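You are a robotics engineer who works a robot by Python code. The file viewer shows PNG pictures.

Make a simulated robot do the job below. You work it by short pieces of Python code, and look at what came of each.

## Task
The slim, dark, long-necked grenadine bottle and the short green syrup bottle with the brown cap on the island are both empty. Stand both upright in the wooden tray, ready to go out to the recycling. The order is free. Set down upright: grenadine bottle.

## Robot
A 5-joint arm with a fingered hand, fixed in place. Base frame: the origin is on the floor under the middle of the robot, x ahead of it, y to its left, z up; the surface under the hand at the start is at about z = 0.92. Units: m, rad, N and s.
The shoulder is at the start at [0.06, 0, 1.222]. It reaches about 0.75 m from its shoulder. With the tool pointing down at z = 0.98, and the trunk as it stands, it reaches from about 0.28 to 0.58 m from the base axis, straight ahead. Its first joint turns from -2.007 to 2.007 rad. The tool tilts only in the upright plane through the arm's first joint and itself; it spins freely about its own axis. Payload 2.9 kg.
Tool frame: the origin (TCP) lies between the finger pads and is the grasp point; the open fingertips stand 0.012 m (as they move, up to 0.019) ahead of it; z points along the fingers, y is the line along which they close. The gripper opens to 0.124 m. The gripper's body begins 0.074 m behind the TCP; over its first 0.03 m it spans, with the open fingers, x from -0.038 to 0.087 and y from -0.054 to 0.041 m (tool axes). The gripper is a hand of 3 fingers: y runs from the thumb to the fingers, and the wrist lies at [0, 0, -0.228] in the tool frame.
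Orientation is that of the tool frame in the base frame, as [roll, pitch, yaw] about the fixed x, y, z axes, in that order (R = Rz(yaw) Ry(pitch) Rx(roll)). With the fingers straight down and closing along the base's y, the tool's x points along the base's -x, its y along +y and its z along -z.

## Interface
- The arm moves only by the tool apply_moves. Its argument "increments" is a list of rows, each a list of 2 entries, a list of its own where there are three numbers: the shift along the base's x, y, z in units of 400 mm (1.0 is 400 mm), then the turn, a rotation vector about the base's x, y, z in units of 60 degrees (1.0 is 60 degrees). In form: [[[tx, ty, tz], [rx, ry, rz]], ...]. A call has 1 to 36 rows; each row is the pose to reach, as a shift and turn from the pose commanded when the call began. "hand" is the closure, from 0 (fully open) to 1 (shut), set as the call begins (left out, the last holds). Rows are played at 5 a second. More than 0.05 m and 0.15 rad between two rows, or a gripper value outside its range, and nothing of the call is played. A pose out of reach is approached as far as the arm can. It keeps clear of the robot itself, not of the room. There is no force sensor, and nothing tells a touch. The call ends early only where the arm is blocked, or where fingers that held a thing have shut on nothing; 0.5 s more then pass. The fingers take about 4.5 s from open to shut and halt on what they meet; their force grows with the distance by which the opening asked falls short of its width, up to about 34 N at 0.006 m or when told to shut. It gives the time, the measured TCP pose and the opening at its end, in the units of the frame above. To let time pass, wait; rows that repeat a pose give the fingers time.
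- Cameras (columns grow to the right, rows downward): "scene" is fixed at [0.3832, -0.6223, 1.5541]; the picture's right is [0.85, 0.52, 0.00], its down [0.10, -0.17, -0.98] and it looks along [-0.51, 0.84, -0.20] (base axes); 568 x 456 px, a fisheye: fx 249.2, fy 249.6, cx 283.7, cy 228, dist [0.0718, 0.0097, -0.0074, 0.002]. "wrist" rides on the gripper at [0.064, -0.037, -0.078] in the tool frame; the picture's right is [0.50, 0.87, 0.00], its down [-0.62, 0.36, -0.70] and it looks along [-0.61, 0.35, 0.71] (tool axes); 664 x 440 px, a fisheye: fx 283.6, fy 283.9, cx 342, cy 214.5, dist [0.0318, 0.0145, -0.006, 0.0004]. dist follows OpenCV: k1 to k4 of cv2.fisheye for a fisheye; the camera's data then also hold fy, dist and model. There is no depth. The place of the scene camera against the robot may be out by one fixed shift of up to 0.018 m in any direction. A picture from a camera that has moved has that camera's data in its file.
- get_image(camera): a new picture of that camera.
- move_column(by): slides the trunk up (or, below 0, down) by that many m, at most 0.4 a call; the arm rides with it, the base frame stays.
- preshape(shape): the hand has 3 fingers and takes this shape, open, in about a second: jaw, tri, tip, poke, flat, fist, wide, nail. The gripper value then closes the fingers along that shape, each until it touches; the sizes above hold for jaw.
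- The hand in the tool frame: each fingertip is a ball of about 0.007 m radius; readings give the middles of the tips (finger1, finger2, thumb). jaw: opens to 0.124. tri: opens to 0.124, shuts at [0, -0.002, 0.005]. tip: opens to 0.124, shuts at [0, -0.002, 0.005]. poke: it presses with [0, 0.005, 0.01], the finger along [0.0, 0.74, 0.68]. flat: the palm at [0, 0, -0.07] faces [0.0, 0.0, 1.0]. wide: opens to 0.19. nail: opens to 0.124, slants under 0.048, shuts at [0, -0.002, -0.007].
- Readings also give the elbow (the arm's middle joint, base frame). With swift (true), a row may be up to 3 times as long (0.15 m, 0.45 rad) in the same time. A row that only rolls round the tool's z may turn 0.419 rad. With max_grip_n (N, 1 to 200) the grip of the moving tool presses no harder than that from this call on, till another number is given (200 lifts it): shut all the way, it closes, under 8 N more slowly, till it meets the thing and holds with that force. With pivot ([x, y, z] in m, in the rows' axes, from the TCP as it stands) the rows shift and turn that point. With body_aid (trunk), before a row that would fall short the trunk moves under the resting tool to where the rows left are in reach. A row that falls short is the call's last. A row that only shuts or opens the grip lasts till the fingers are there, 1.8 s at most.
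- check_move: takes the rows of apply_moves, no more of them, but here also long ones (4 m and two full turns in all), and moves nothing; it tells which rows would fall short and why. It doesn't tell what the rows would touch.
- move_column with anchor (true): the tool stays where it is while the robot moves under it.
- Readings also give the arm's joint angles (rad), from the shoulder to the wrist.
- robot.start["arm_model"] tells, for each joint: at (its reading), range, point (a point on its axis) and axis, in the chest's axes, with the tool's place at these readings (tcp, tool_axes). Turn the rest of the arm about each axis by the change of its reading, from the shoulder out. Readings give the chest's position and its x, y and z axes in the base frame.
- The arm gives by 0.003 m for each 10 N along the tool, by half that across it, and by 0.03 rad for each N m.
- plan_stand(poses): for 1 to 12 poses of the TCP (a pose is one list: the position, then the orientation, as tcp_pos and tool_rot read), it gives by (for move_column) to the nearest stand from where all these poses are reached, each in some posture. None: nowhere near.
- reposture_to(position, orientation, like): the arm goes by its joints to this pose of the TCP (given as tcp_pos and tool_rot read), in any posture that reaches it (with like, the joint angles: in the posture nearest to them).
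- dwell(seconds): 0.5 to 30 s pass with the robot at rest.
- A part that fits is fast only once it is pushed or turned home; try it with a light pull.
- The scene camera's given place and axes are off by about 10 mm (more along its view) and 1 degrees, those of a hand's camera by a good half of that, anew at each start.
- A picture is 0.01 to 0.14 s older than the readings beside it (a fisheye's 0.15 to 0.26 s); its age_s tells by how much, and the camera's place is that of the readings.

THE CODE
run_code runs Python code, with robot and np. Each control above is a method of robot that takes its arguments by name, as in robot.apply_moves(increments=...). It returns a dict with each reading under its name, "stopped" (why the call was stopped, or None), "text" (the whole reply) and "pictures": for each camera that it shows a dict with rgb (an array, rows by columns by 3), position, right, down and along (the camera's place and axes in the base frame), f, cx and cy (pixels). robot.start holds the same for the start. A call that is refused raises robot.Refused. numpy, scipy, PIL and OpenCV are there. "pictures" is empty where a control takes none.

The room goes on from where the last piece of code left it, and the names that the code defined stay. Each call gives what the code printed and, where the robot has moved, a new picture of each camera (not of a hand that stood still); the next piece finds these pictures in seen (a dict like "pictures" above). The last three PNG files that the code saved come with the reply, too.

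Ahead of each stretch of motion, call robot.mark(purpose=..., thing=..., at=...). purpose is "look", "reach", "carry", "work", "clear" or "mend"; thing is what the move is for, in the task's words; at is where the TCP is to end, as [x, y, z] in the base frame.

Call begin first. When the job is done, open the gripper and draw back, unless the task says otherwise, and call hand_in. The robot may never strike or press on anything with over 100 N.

Request:
begin()

```text
The code runs in /workdir/runs/start0.
t: 0.0
tcp_pos: [0.3267, -0.1659, 1.3281]
tool_rot: [-3.141, 0.0, 3.142]
finger_gap: 0.1238
shape: jaw
fingertips: [[0.0592, 0.0336, 0.0055], [-0.0593, 0.034, 0.0047], [0.0003, -0.0689, 0.0054]]
joint angles: [0.56, 0.201, 0.0, 1.278, 0.0, 1.663, -2.131]
elbow: [0.137, -0.0463, 1.5021]
trunk travel left (down, up): [-0.763, 0.227]
chest position: [-0.0006, 0.0006, 1.2217]
chest axes: [[1.0, 0.0, 0.0], [0.0, 1.0, -0.0005], [0.0, 0.0005, 1.0]]
at 0 s; pictures: scene, wrist
```

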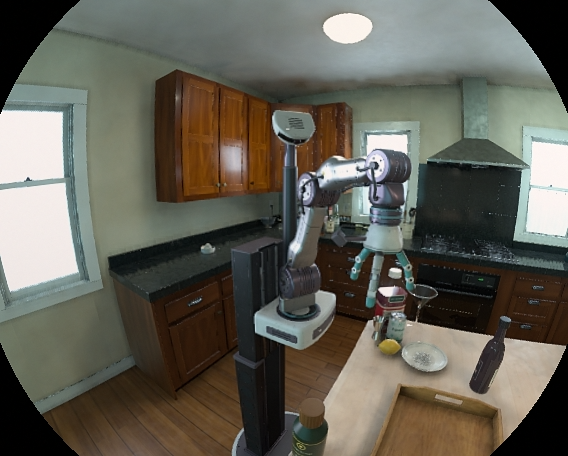

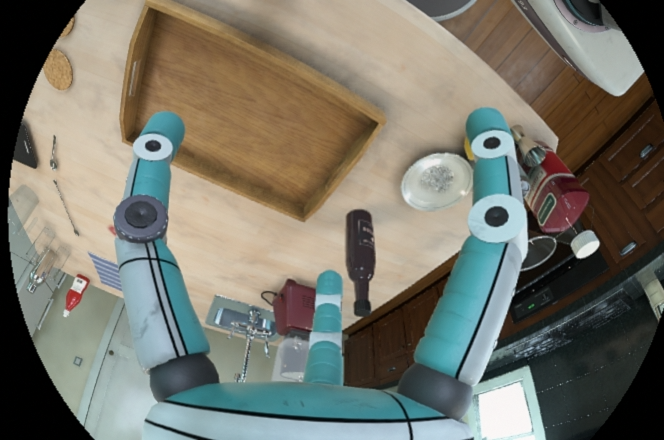

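```python
import cv2, pprint
from PIL import Image
s=robot.start
for k,v in s.items():
    if k not in('pictures',): print(k, v)
for c,p in s['pictures'].items():
    print(c,{k:v for k,v in p.items() if k!='rgb'})
    Image.fromarray(p['rgb']).resize((p['rgb'].shape[1]*3,p['rgb'].shape[0]*3),Image.LANCZOS).save(c+'0.png')
```

```text
stopped None
text t: 0.0
tcp_pos: [0.3267, -0.1659, 1.3281]
tool_rot: [-3.141, 0.0, 3.142]
finger_gap: 0.1238
shape: jaw
fingertips: [[0.0592, 0.0336, 0.0055], [-0.0593, 0.034, 0.0047], [0.0003, -0.0689, 0.0054]]
joint angles: [0.56, 0.201, 0.0, 1.278, 0.0, 1.663, -2.131]
elbow: [0.137, -0.0463, 1.5021]
trunk travel left (down, up): [-0.763, 0.227]
chest position: [-0.0006, 0.0006, 1.2217]
chest axes: [[1.0, 0.0, 0.0], [0.0, 1.0, -0.0005], [0.0, 0.0005, 1.0]]
t 0.0
tcp_pos [0.3267, -0.1659, 1.3281]
tool_rot [-3.141, 0.0, 3.142]
finger_gap 0.1238
shape jaw
fingertips [[0.0592, 0.0336, 0.0055], [-0.0593, 0.034, 0.0047], [0.0003, -0.0689, 0.0054]]
joint angles [0.56, 0.201, 0.0, 1.278, 0.0, 1.663, -2.131]
elbow [0.137, -0.0463, 1.5021]
trunk travel left (down, up) [-0.763, 0.227]
chest position [-0.0006, 0.0006, 1.2217]
chest axes [[1.0, 0.0, 0.0], [0.0, 1.0, -0.0005], [0.0, 0.0005, 1.0]]
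arm_model {'at': [0.55955, 0.20036, 0.0, 1.2781, 0.0, 1.66312, -2.13035], 'range': [[-1.95477, 1.95477], [-0.31416, 2.70526], [0.0, 0.0], [0.03491, 2.56563], [0.0, 0.0], [-2.00713, 2.00713], [-3.00197, 3.00197]], 'point': [[0.06, -0.0006, -0.0999], [0.06, -0.0006, 0.0001], [0.0748, -0.01, 0.0865], [0.1369, -0.049, 0.2815], [0.1954, -0.0856, 0.3209], [0.3252, -0.167, 0.3351], [0.3252, -0.1669, 0.2651]], 'axis': [[0.0, 0.0005, -1.0], [0.5308, 0.8475, 0.0005], [0.0, 0.0, 0.0], [0.5308, 0.8475, 0.0005], [0.0, 0.0, 0.0], [0.5308, 0.8475, 0.0005], [0.0001, 0.0005, -1.0]], 'slides': [False, False, False, False, False, False, False], 'tcp': [0.3252, -0.1668, 0.1069], 'tool_axes': [[-1.0, 0.0001, -0.0001], [0.0001, 1.0, 0.0005], [0.0001, 0.0005, -1.0]]}
scene {'position': array([ 0.3832, -0.6223,  1.5541]), 'right': array([0.8546, 0.5194, 0.    ]), 'down': array([ 0.1029, -0.1694, -0.9802]), 'along': array([-0.5091,  0.8376, -0.1982]), 'f': 249.2, 'cx': 283.7, 'cy': 228.0, 'fy': 249.6, 'dist': array([ 0.0718,  0.0097, -0.0074,  0.002 ]), 'model': 'fisheye', 'age_s': 0.194}
wrist {'position': array([ 0.2612, -0.2027,  1.4075]), 'right': array([-4.996e-01,  8.663e-01, -5.000e-04]), 'down': array([0.6179, 0.3566, 0.7007]), 'along': array([ 0.6073,  0.3498, -0.7134]), 'f': 283.6, 'cx': 342.0, 'cy': 214.5, 'fy': 283.9, 'dist': array([ 0.0318,  0.0145, -0.006 ,  0.0004]), 'model': 'fisheye', 'age_s': 0.195}
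at 0 s; pictures: scene0.png, wrist0.png
```

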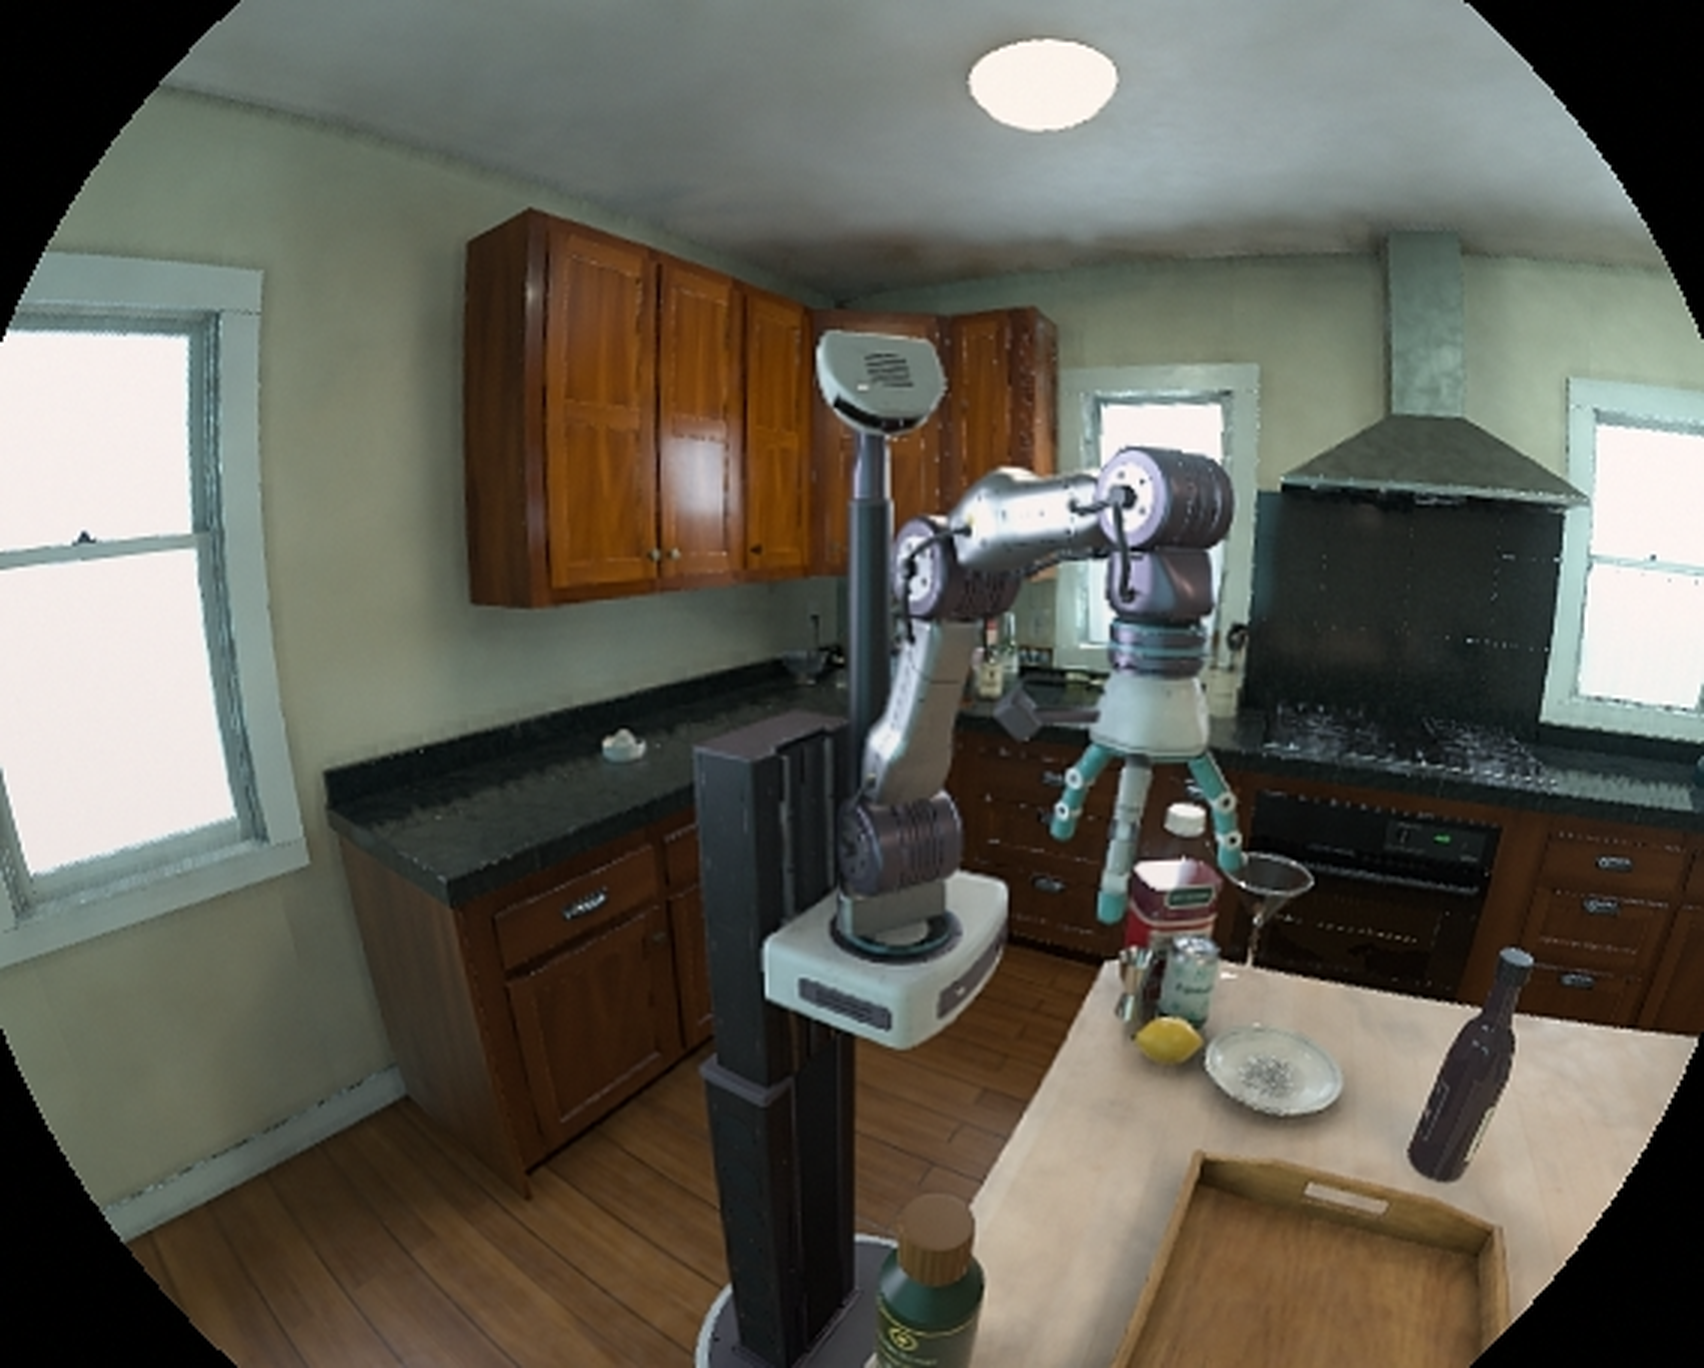

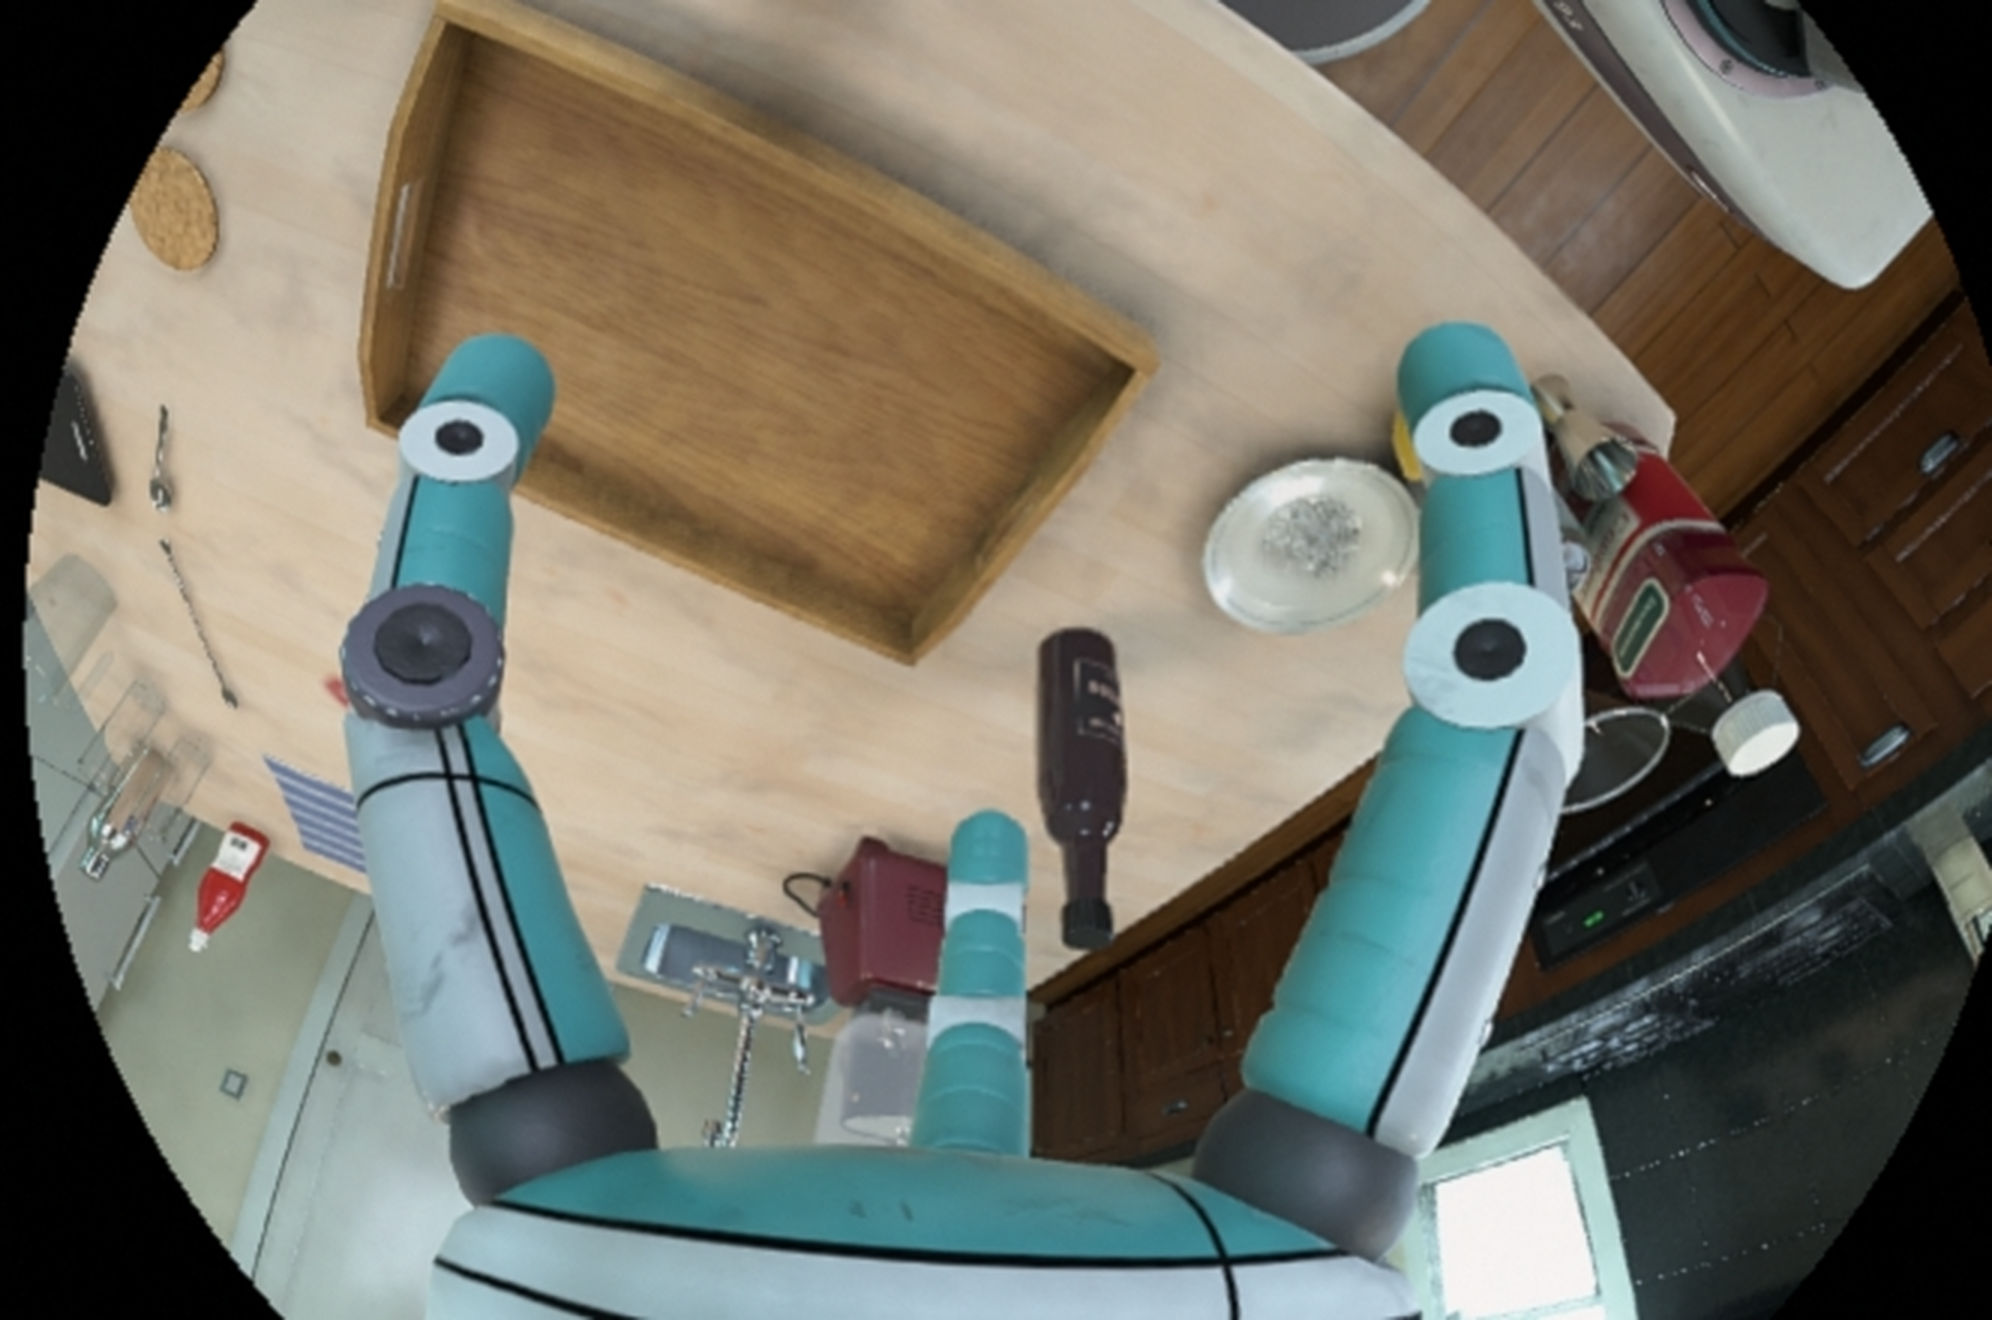

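```python
from scipy.spatial.transform import Rotation as Rot
def K(p): return np.array([[p['f'],0,p['cx']],[0,p['fy'],p['cy']],[0,0,1.]])
def Rc(p): return np.stack([p['right'],p['down'],p['along']],1)
def ray(p,u,v):
    x=(u-p['cx'])/p['f'];y=(v-p['cy'])/p['fy'];td=np.hypot(x,y);k=p['dist'];t=td
    for i in range(30):
        f=t*(1+k[0]*t**2+k[1]*t**4+k[2]*t**6+k[3]*t**8)-td
        d=1+3*k[0]*t**2+5*k[1]*t**4+7*k[2]*t**6+9*k[3]*t**8
        t-=f/d
    d=np.array([np.sin(t)*x/td,np.sin(t)*y/td,np.cos(t)])
    d=Rc(p)@d
    return d/np.linalg.norm(d)
def proj(p,P):
    P=np.atleast_2d(P);c=(P-p['position'])@Rc(p);r=np.hypot(c[:,0],c[:,1]);t=np.arctan2(r,c[:,2]);k=p['dist']
    td=t*(1+k[0]*t**2+k[1]*t**4+k[2]*t**6+k[3]*t**8)
    return np.stack([p['cx']+p['f']*td*c[:,0]/(r+1e-12),p['cy']+p['fy']*td*c[:,1]/(r+1e-12)],1)
def onz(p,u,v,z):
    d=ray(p,u,v);return p['position']+d*(z-p['position'][2])/d[2]
def tri(*obs):
    A=np.zeros((3,3));b=np.zeros(3)
    for p,u,v in obs:
        d=ray(p,u,v);M=np.eye(3)-np.outer(d,d);A+=M;b+=M@p['position']
    X=np.linalg.solve(A,b)
    res=[np.linalg.norm(np.cross(X-p['position'],ray(p,u,v))) for p,u,v in obs]
    return X.round(4),np.round(res,4)
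def crop(p,u0,v0,u1,v1,sc,name,pts=None,grid=True):
    im=p['rgb'][v0:v1,u0:u1]
    im=cv2.resize(im,None,fx=sc,fy=sc,interpolation=cv2.INTER_CUBIC).copy()
    if grid:
        for u in range((u0+9)//10*10,u1,10):
            x=int((u-u0+.5)*sc);cv2.line(im,(x,0),(x,8),(255,255,0),1);cv2.putText(im,str(u),(x-12,20),0,.4,(255,255,0),1)
        for v in range((v0+9)//10*10,v1,10):
            y=int((v-v0+.5)*sc);cv2.line(im,(0,y),(8,y),(255,255,0),1);cv2.putText(im,str(v),(10,y+4),0,.4,(255,255,0),1)
    if pts is not None:
        for q in proj(p,pts):
            cv2.circle(im,(int((q[0]-u0+.5)*sc),int((q[1]-v0+.5)*sc)),1,(0,255,0),-1)
    Image.fromarray(im).save(name)
S0=s['pictures']['scene'];W0=s['pictures']['wrist']
q=lambda x:(x+.5)/3-.5
print('gren top',tri((S0,q(1516),q(957)),(W0,q(1087),q(932))))
print('tray near-left',tri((S0,q(1198),q(1151)),(W0,q(1160),q(355))))
print('tray far-left',tri((S0,q(1503),q(1226)),(W0,q(914),q(665))))
print('plate',tri((S0,q(1268),q(1075)),(W0,q(1313),q(535))))
print('cran cap',tri((S0,q(1186),q(811)),(W0,q(1765),q(742))))
for z in (.92,.98):
  for uv in [(1160,355),(914,665),(368,425),(438,5)]:
    print(z,onz(W0,q(uv[0]),q(uv[1]),z).round(3))
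print(onz(S0,q(1435),q(1162),.92),onz(W0,q(1077),q(650),.92))
for z in (1.05,1.08,1.1,1.12,1.15,1.2): print(onz(S0,q(938),q(1222),z))
crop(S0,440,300,540,410,9,'a.png');crop(S0,270,380,350,456,10,'b.png');crop(W0,320,195,400,330,8,'c.png')
```

```text
gren top (array([0.6542, 0.0678, 1.1953]), array([0.0199, 0.0199]))
tray near-left (array([ 0.3956, -0.0497,  1.0172]), array([0.0103, 0.0103]))
tray far-left (array([ 0.6923, -0.0487,  0.9918]), array([0.0151, 0.0151]))
plate (array([0.4542, 0.1198, 0.9905]), array([0.0125, 0.0125]))
cran cap (array([0.3084, 0.2136, 1.2411]), array([0.0173, 0.0173]))
0.92 [ 0.416 -0.018  0.92 ]
0.92 [ 0.744 -0.033  0.92 ]
0.92 [ 0.725 -0.517  0.92 ]
0.92 [ 0.404 -0.506  0.92 ]
0.98 [ 0.397 -0.041  0.98 ]
0.98 [ 0.684 -0.054  0.98 ]
0.98 [ 0.668 -0.479  0.98 ]
0.98 [ 0.386 -0.469  0.98 ]
[0.67993141 0.12702155 0.92      ] [0.66136607 0.07448525 0.92      ]
[ 0.22940482 -0.24166079  1.05      ]
[ 0.23855748 -0.26431339  1.08      ]
[ 0.24465925 -0.27941512  1.1       ]
[ 0.25076103 -0.29451686  1.12      ]
[ 0.25991369 -0.31716946  1.15      ]
[ 0.27516812 -0.3549238   1.2       ]
at 0 s; pictures: a.png, b.png, c.png
```

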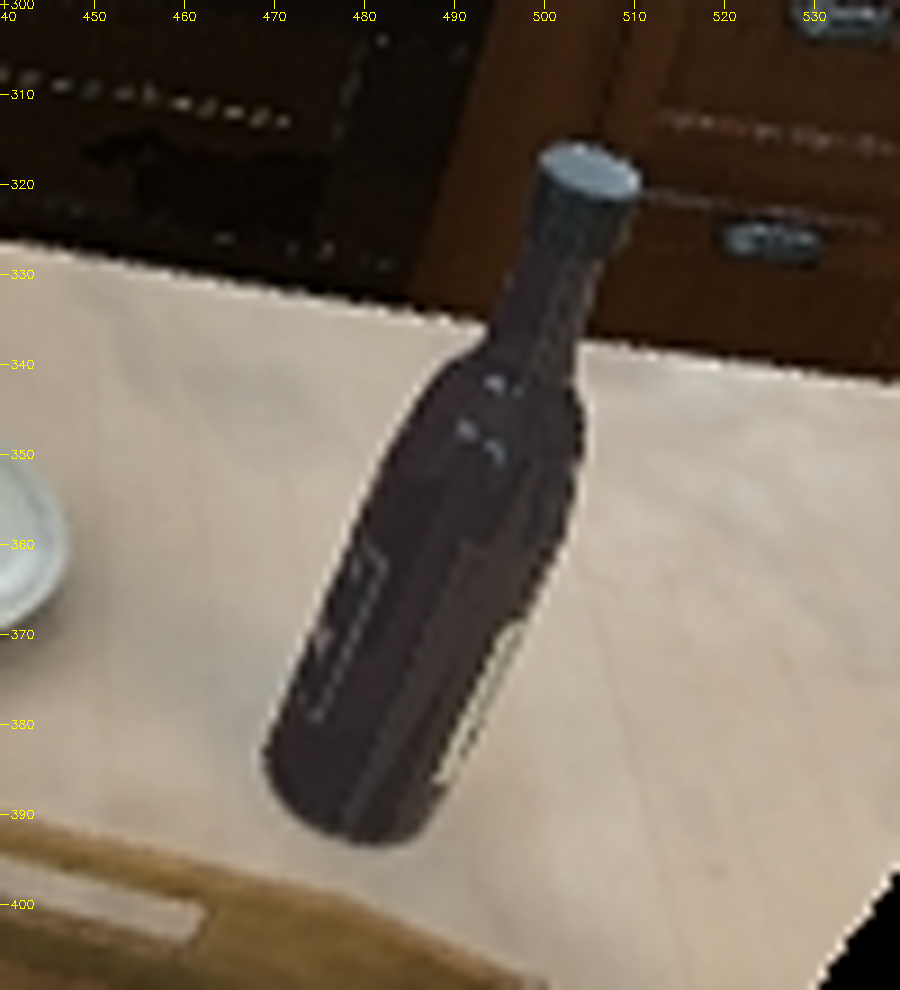

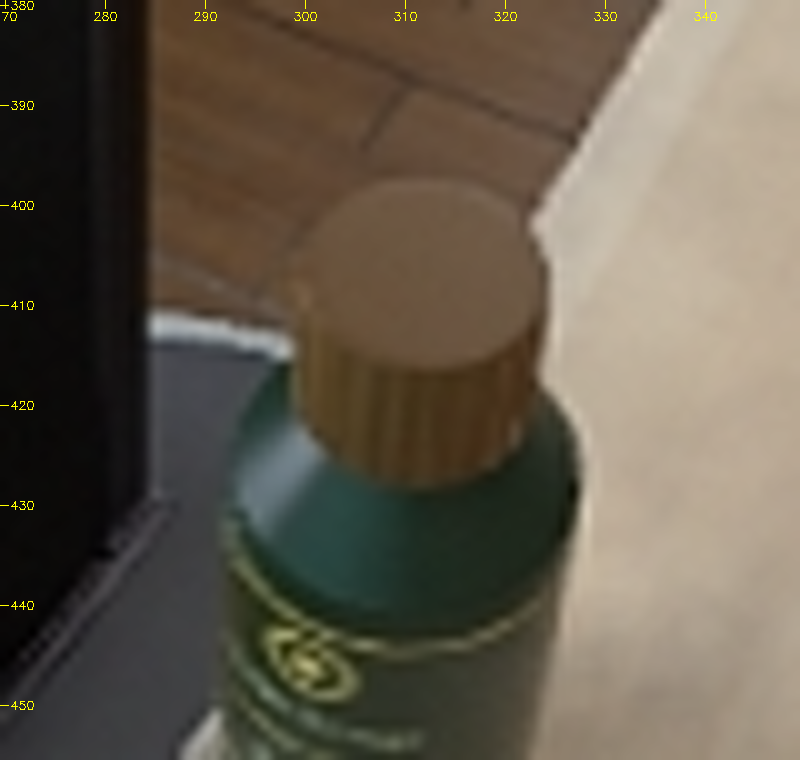

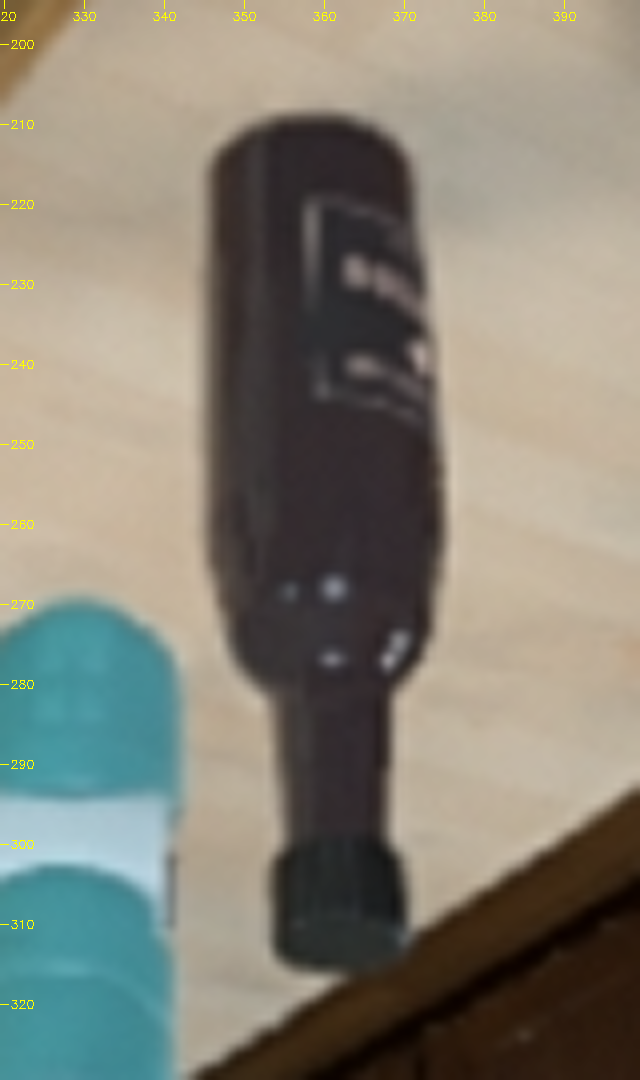

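```python
def Rt(r): return Rot.from_euler('xyz',r['tool_rot']).as_matrix()
def tips(r): return np.array(r['tcp_pos'])+np.array(r['fingertips'])@Rt(r).T
T=tips(s);print(T)
wr=np.array(s['tcp_pos'])+Rt(s)@[0,0,-.228]
pts=np.vstack([T,wr,s['elbow'],[0.06,0,1.222],[0.06,0,1.122]])
print(proj(S0,pts));print(proj(W0,T))
crop(S0,250,130,440,350,6,'a.png',pts);crop(W0,80,80,560,440,3,'b.png',T)
crop(S0,335,220,430,315,12,'c.png',pts)
print(Rt(s).T@(W0['position']-s['tcp_pos']),Rt(s).T@Rc(W0))
```

```text
[[ 0.26748632 -0.13232738  1.32258009]
 [ 0.38598615 -0.13187864  1.32337985]
 [ 0.32642807 -0.2348033   1.32274083]]
[[356.10649336 289.53481922]
 [411.72570613 299.50120051]
 [372.57030045 318.49660552]
 [391.51383789 179.32953473]
 [319.17575845 199.20539975]
 [299.02947267 289.01982967]
 [298.36898633 317.02210856]]
[[503.32625234 129.31015831]
 [340.3600336  289.64409627]
 [174.76545003 129.80673763]]
[ 0.06551498 -0.03682037 -0.07937819] [[ 4.99247074e-01 -6.18045208e-01 -6.07442439e-01]
 [ 8.66503583e-01  3.55932936e-01  3.49975327e-01]
 [-1.35364311e-05 -7.00911068e-01  7.13192711e-01]]
at 0 s; pictures: a.png, b.png, c.png
```

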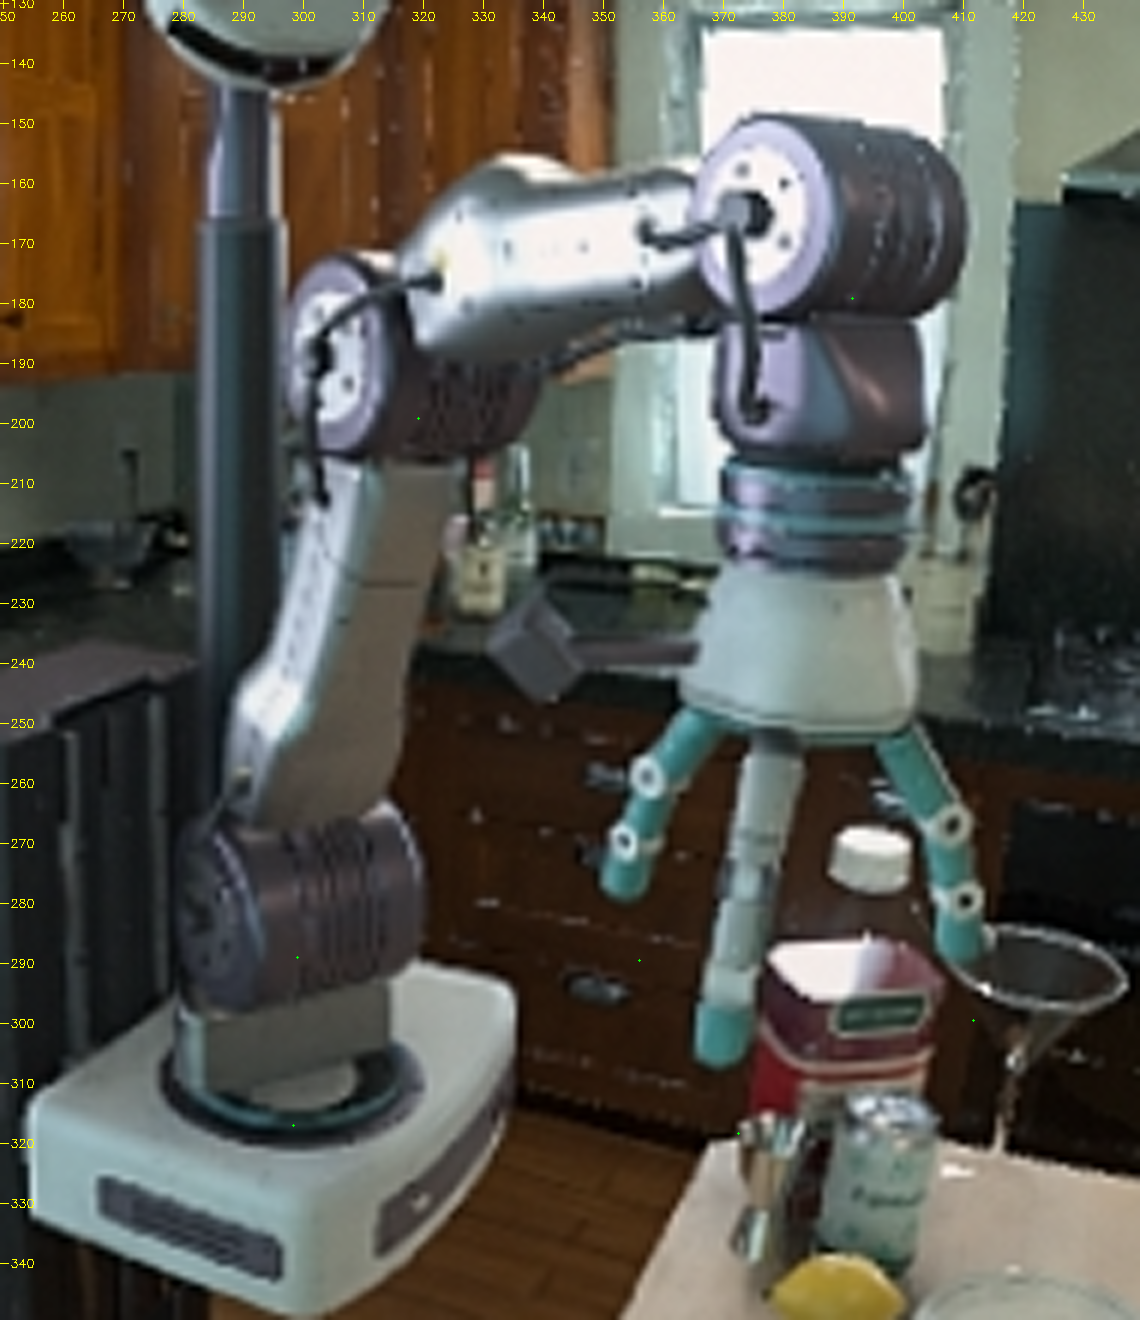

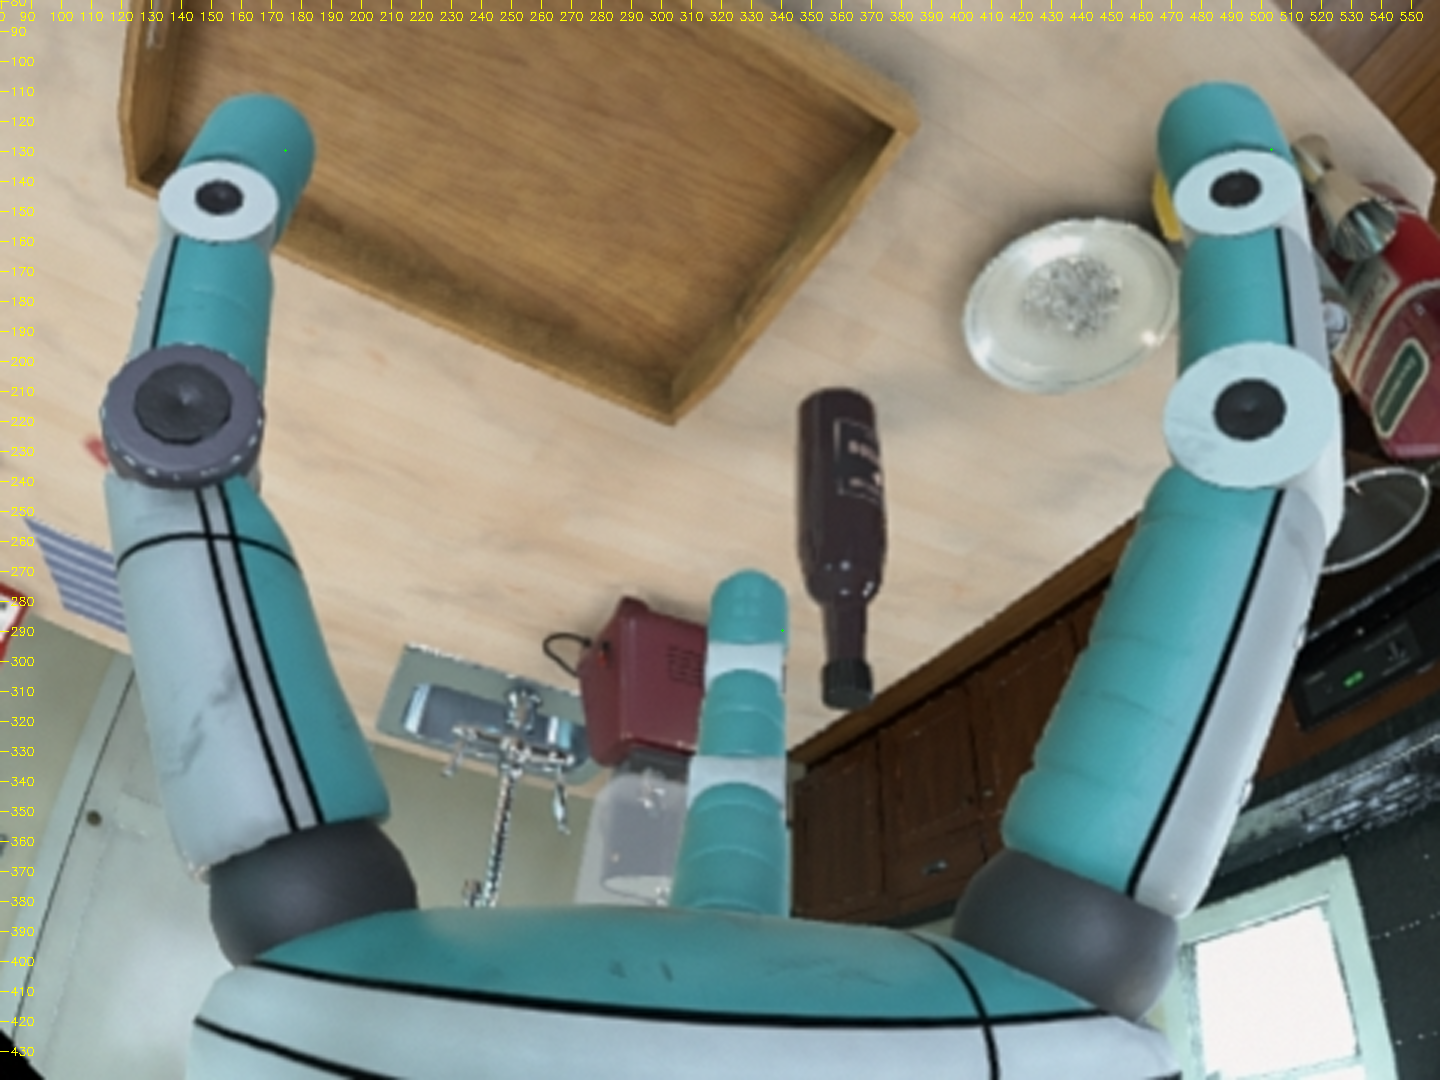

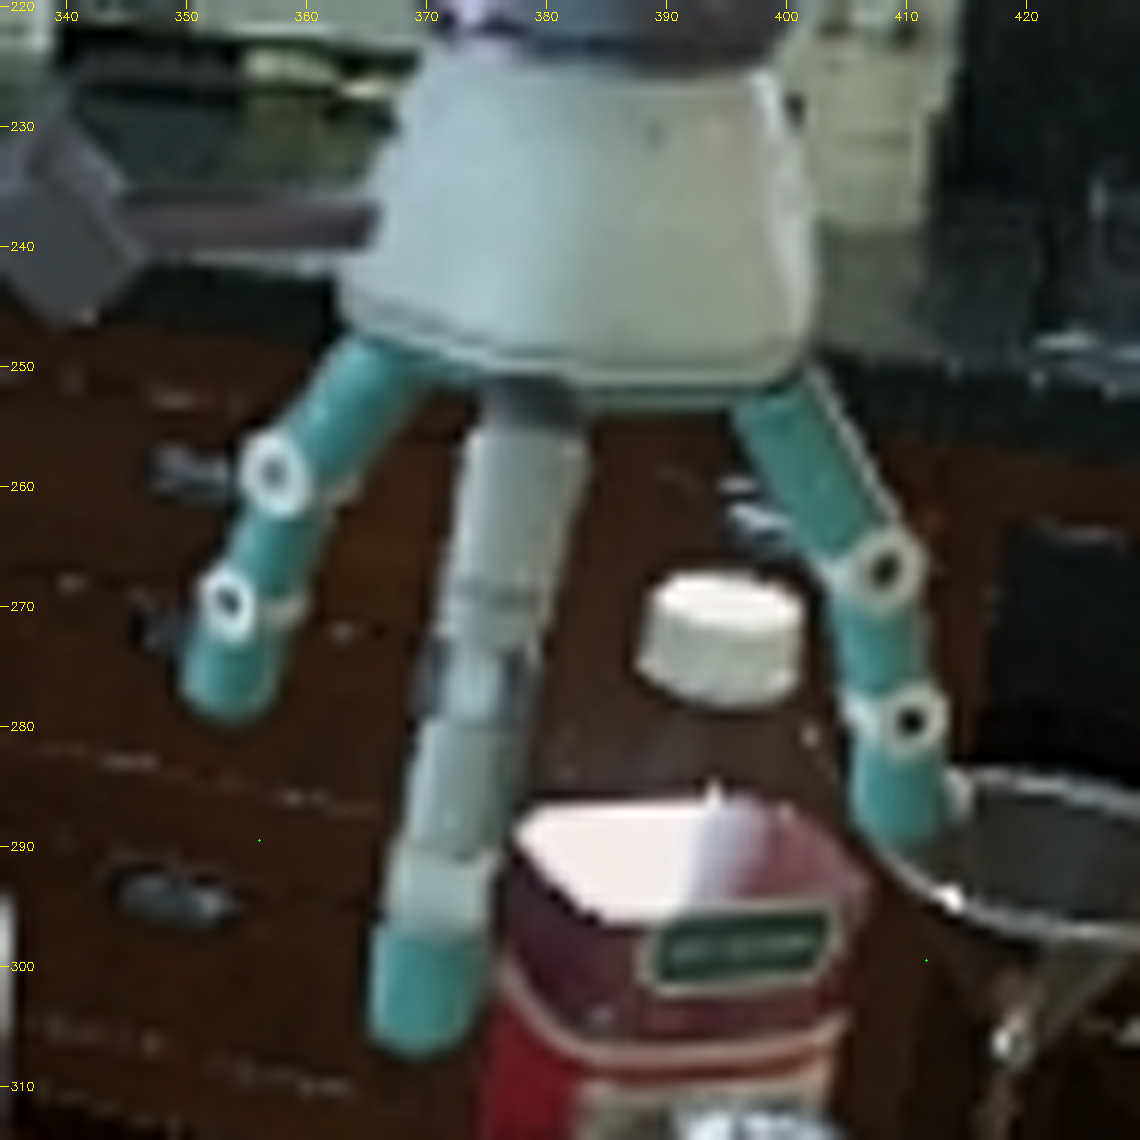

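```python
from scipy.optimize import least_squares
def rectify(p,f=260,W=1100,H=900):
    Kn=np.array([[f,0,W/2],[0,f,H/2],[0,0,1.]])
    m1,m2=cv2.fisheye.initUndistortRectifyMap(K(p),np.array(p['dist']),np.eye(3),Kn,(W,H),cv2.CV_32FC1)
    return cv2.remap(p['rgb'],m1,m2,cv2.INTER_CUBIC),Kn
def lines(p,minl=35):
    im,Kn=rectify(p)
    g=cv2.cvtColor(im,cv2.COLOR_RGB2GRAY)
    g=(255*(g/255.)**.6).astype(np.uint8)
    L=cv2.createLineSegmentDetector().detect(g)[0].reshape(-1,4)
    out=[]
    for l in L:
        a=np.linalg.solve(Kn,[l[0],l[1],1]);b=np.linalg.solve(Kn,[l[2],l[3],1]);a/=np.linalg.norm(a);b/=np.linalg.norm(b)
        n=np.cross(a,b);ang=np.linalg.norm(n)
        if ang*p['f']>minl*.5: out.append((n/ang,ang,l))
    return im,out
def manh(p,name):
    im,L=lines(p);N=np.array([l[0] for l in L]);w=np.array([l[1] for l in L])
    best=[]
    for yaw in np.arange(-45,45,.5):
        R=Rot.from_euler('z',-yaw,degrees=True).as_matrix()@Rc(p)
        e=np.abs(N@R.T).min(1);best.append(((w*np.exp(-(e/.02)**2)).sum(),yaw))
    yaw=max(best)[1]
    x=np.array([0,0,-np.radians(yaw)])
    for th in (.04,.025,.015):
        R=Rot.from_rotvec(x).as_matrix()@Rc(p);E=np.abs(N@R.T);ax=E.argmin(1);ok=E.min(1)<th
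        f=lambda x:((N@(Rot.from_rotvec(x).as_matrix()@Rc(p)).T)[np.arange(len(N)),ax]*w)[ok]/.001
        x=least_squares(f,x,loss='soft_l1').x
    im=im.copy()
    for l,a,o in zip(L,ax,ok):
        if o: cv2.line(im,tuple(int(t) for t in l[2][:2]),tuple(int(t) for t in l[2][2:]),[(255,0,0),(0,255,0),(0,0,255)][a],1)
    Image.fromarray(im).save(name)
    print(name,np.degrees(x),ok.sum(),np.bincount(ax[ok]))
    return N[ok],w[ok],ax[ok]
LS=manh(S0,'a.png');LW=manh(W0,'b.png')
```

```text
a.png [-0.40758757 -0.38427836  0.36089749] 120 [40 24 56]
b.png [ 0.91688077 -0.04325496  2.30143072] 69 [31 22 16]
at 0 s; pictures: a.png, b.png
```

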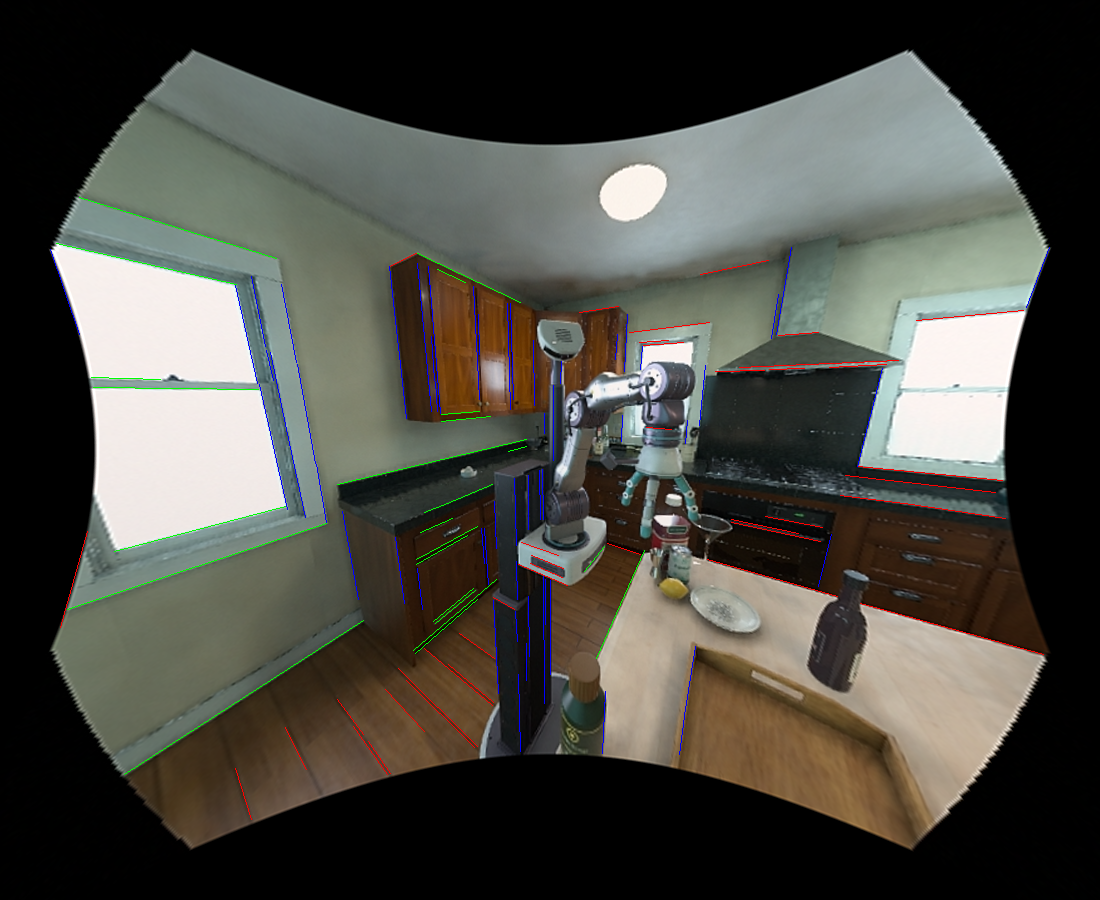

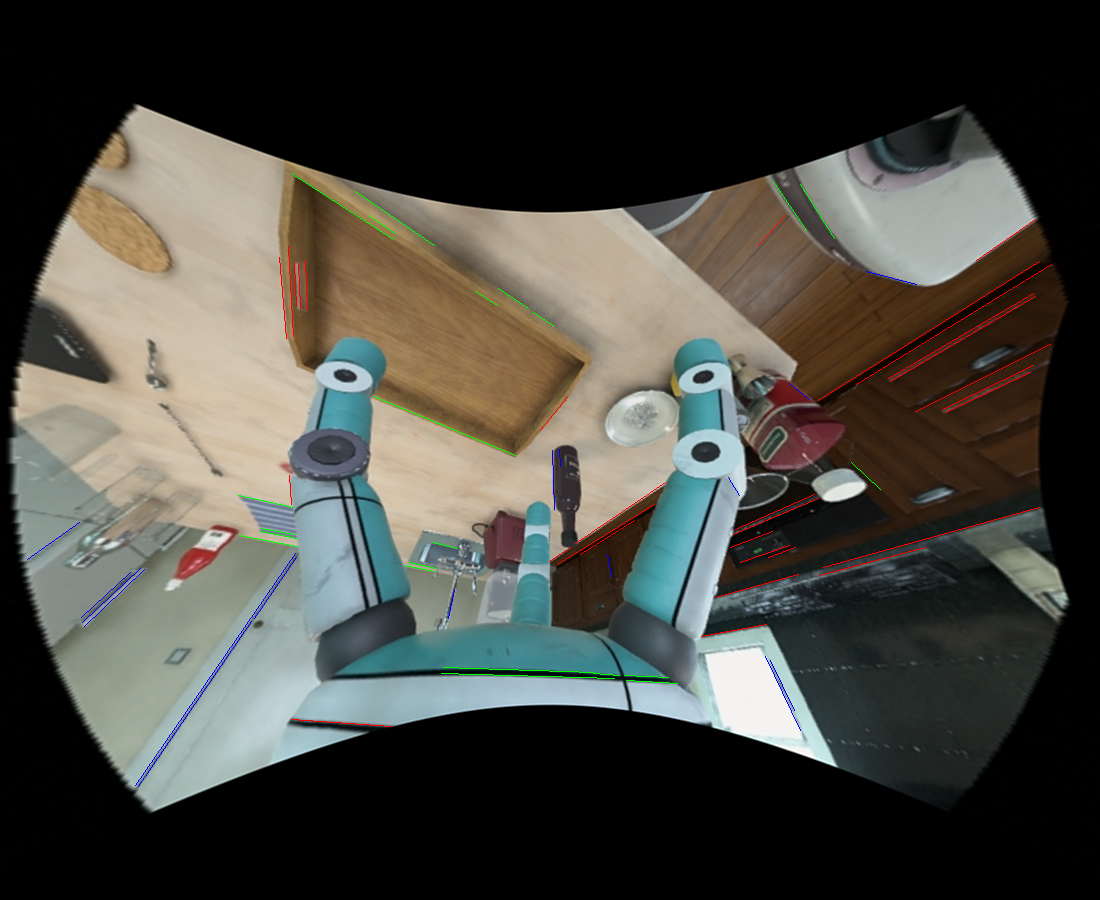

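```python
def manh2(p,keep,x0=np.zeros(3)):
    im,L=lines(p);L=[l for l in L if keep(l[2])];N=np.array([l[0] for l in L]);w=np.array([l[1] for l in L])
    x=x0
    for th in (.035,.02,.012):
        R=Rot.from_rotvec(x).as_matrix()@Rc(p);E=np.abs(N@R.T);ax=E.argmin(1);ok=E.min(1)<th
        f=lambda x:((N@(Rot.from_rotvec(x).as_matrix()@Rc(p)).T)[np.arange(len(N)),ax]*w)[ok]/.0007
        x=least_squares(f,x,loss='soft_l1').x
    im=im.copy()
    for l,a,o in zip(L,ax,ok):
        if o: cv2.line(im,tuple(int(t) for t in l[2][:2]),tuple(int(t) for t in l[2][2:]),[(255,0,0),(0,255,0),(0,0,255)][a],1)
    Image.fromarray(im).save('a.png')
    print(np.degrees(x),ok.sum(),np.bincount(ax[ok]))
    return N[ok],w[ok],ax[ok]
def keepW(l):
    m=(l[:2]+l[2:])/2
    return not((270<m[0]<600 and m[1]<560) or (290<m[0]<700 and m[1]>620))
LW=manh2(W0,keepW)
def adj(p,x,local=False):
    q=dict(p)
    if local:
        R=Rc(p)@Rot.from_rotvec(x[3:6]).as_matrix();q['position']=p['position']+Rc(p)@x[:3]
    else:
        R=Rot.from_rotvec(x[3:6]).as_matrix()@Rc(p);q['position']=p['position']+x[:3]
    q['right'],q['down'],q['along']=R.T
    return q
known_S=[(T[0],(353.5,275.8),.6),(T[1],(409.2,286.4),.6),(T[2],(369.5,303),.6),(wr,(387.5,166.5),1.5),(np.array(s['elbow']),(317.5,189.5),2),(np.array([.06,0,1.222]),(299,281),2)]
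known_W=[(T[0],(485.5,126),3),(T[1],(329.5,282),3),(T[2],(166.5,128),3)]
shared={'gtop':((505,318.6),(361.8,312.5)),'tNL':((q(1198),q(1151)),(q(1160),q(355))),'tFL':((q(1503),q(1226)),(q(914),q(665))),'plate':((q(1268),q(1075)),(q(1313),q(535))),'cran':((395,269.5),(q(1765),q(742))),'corner':((q(1106),q(960)),(q(1675),q(415)))}
names=list(shared)
X0=np.array([tri((S0,*a),(W0,*b))[0] for a,b in shared.values()])
def res(x):
    S=adj(S0,x[:6]);W=adj(W0,x[6:12],True);X=x[13:].reshape(-1,3);r=[]
    r+=list(x[:3]/.015)+list(x[3:6]/.015)+list(x[6:9]/.004)+list(x[9:12]/.008)+[x[12]/.01]
    for P,uv,sg in known_S:r+=list((proj(S,P)[0]-uv)/sg)
    for P,uv,sg in known_W:r+=list((proj(W,P)[0]-uv)/sg)
    for P,(a,b) in zip(X,shared.values()):r+=list((proj(S,P)[0]-a)/.7)+list((proj(W,P)[0]-b)/.7)
    Rz=Rot.from_euler('z',x[12]).as_matrix()
    for C,(N,w,ax) in((S,LS),(W,LW)):
        r+=list((N@(Rz@Rc(C)).T)[np.arange(len(N)),ax]*w/.0012)
    return np.array(r)
o=least_squares(res,np.r_[np.zeros(13),X0.ravel()],loss='soft_l1');x=o.x
np.set_printoptions(precision=4,suppress=True,linewidth=150)
print(x[:3],np.degrees(x[3:6]),x[6:9],np.degrees(x[9:12]),np.degrees(x[12]))
print(dict(zip(names,x[13:].reshape(-1,3))));print(o.fun[13:13+18+24].round(1))
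xs,xw=x[:6].copy(),x[6:12].copy()
S=adj(S0,xs);W=adj(W0,xw,True)
for z in (1.05,1.08,1.1,1.12,1.15,1.2): print(onz(S,311.7,406.7,z))
print([onz(S,u,v,.92) for u,v in[(322.5,401),(335,380),(q(1106),q(960)),(290,451)]])
```

```text
[ 0.43321135 -1.30423583 -0.0527822 ] 45 [24  7 14]
[ 0.0121 -0.0083 -0.0201] [-0.4156 -0.3625  0.4095] [ 0.0063 -0.     -0.0032] [-1.412  -0.1827 -0.1214] -0.027954500759477283
{'gtop': array([0.6787, 0.0878, 1.1789]), 'tNL': array([ 0.4124, -0.0216,  0.96  ]), 'tFL': array([ 0.7235, -0.0336,  0.9608]), 'plate': array([0.4804, 0.174 , 0.9267]), 'cran': array([0.3127, 0.3246, 1.1864]), 'corner': array([0.23  , 0.3418, 0.9308])}
[ 1.   1.2 -0.1 -0.5  0.2 -0.4  0.2 -0.4  0.3 -0.5 -0.3 -1.   0.2 -0.7  0.3 -0.3 -0.1 -0.3  0.  -0.1 -0.  -0.1 -2.5  0.4 -0.1  0.7 -0.2  0.2  0.
  0.3  0.2 -0.1  0.  -0.1 -0.3  0.8  0.1  0.3 -0.4  0.1 -0.1  0.2]
[ 0.2476 -0.2723  1.05  ]
[ 0.2567 -0.2945  1.08  ]
[ 0.2628 -0.3093  1.1   ]
[ 0.2689 -0.3241  1.12  ]
[ 0.2781 -0.3463  1.15  ]
[ 0.2933 -0.3833  1.2   ]
[array([ 0.2258, -0.1423,  0.92  ]), array([ 0.2255, -0.0457,  0.92  ]), array([0.2279, 0.3604, 0.92  ]), array([ 0.2265, -0.3271,  0.92  ])]
at 0 s; pictures: a.png
```

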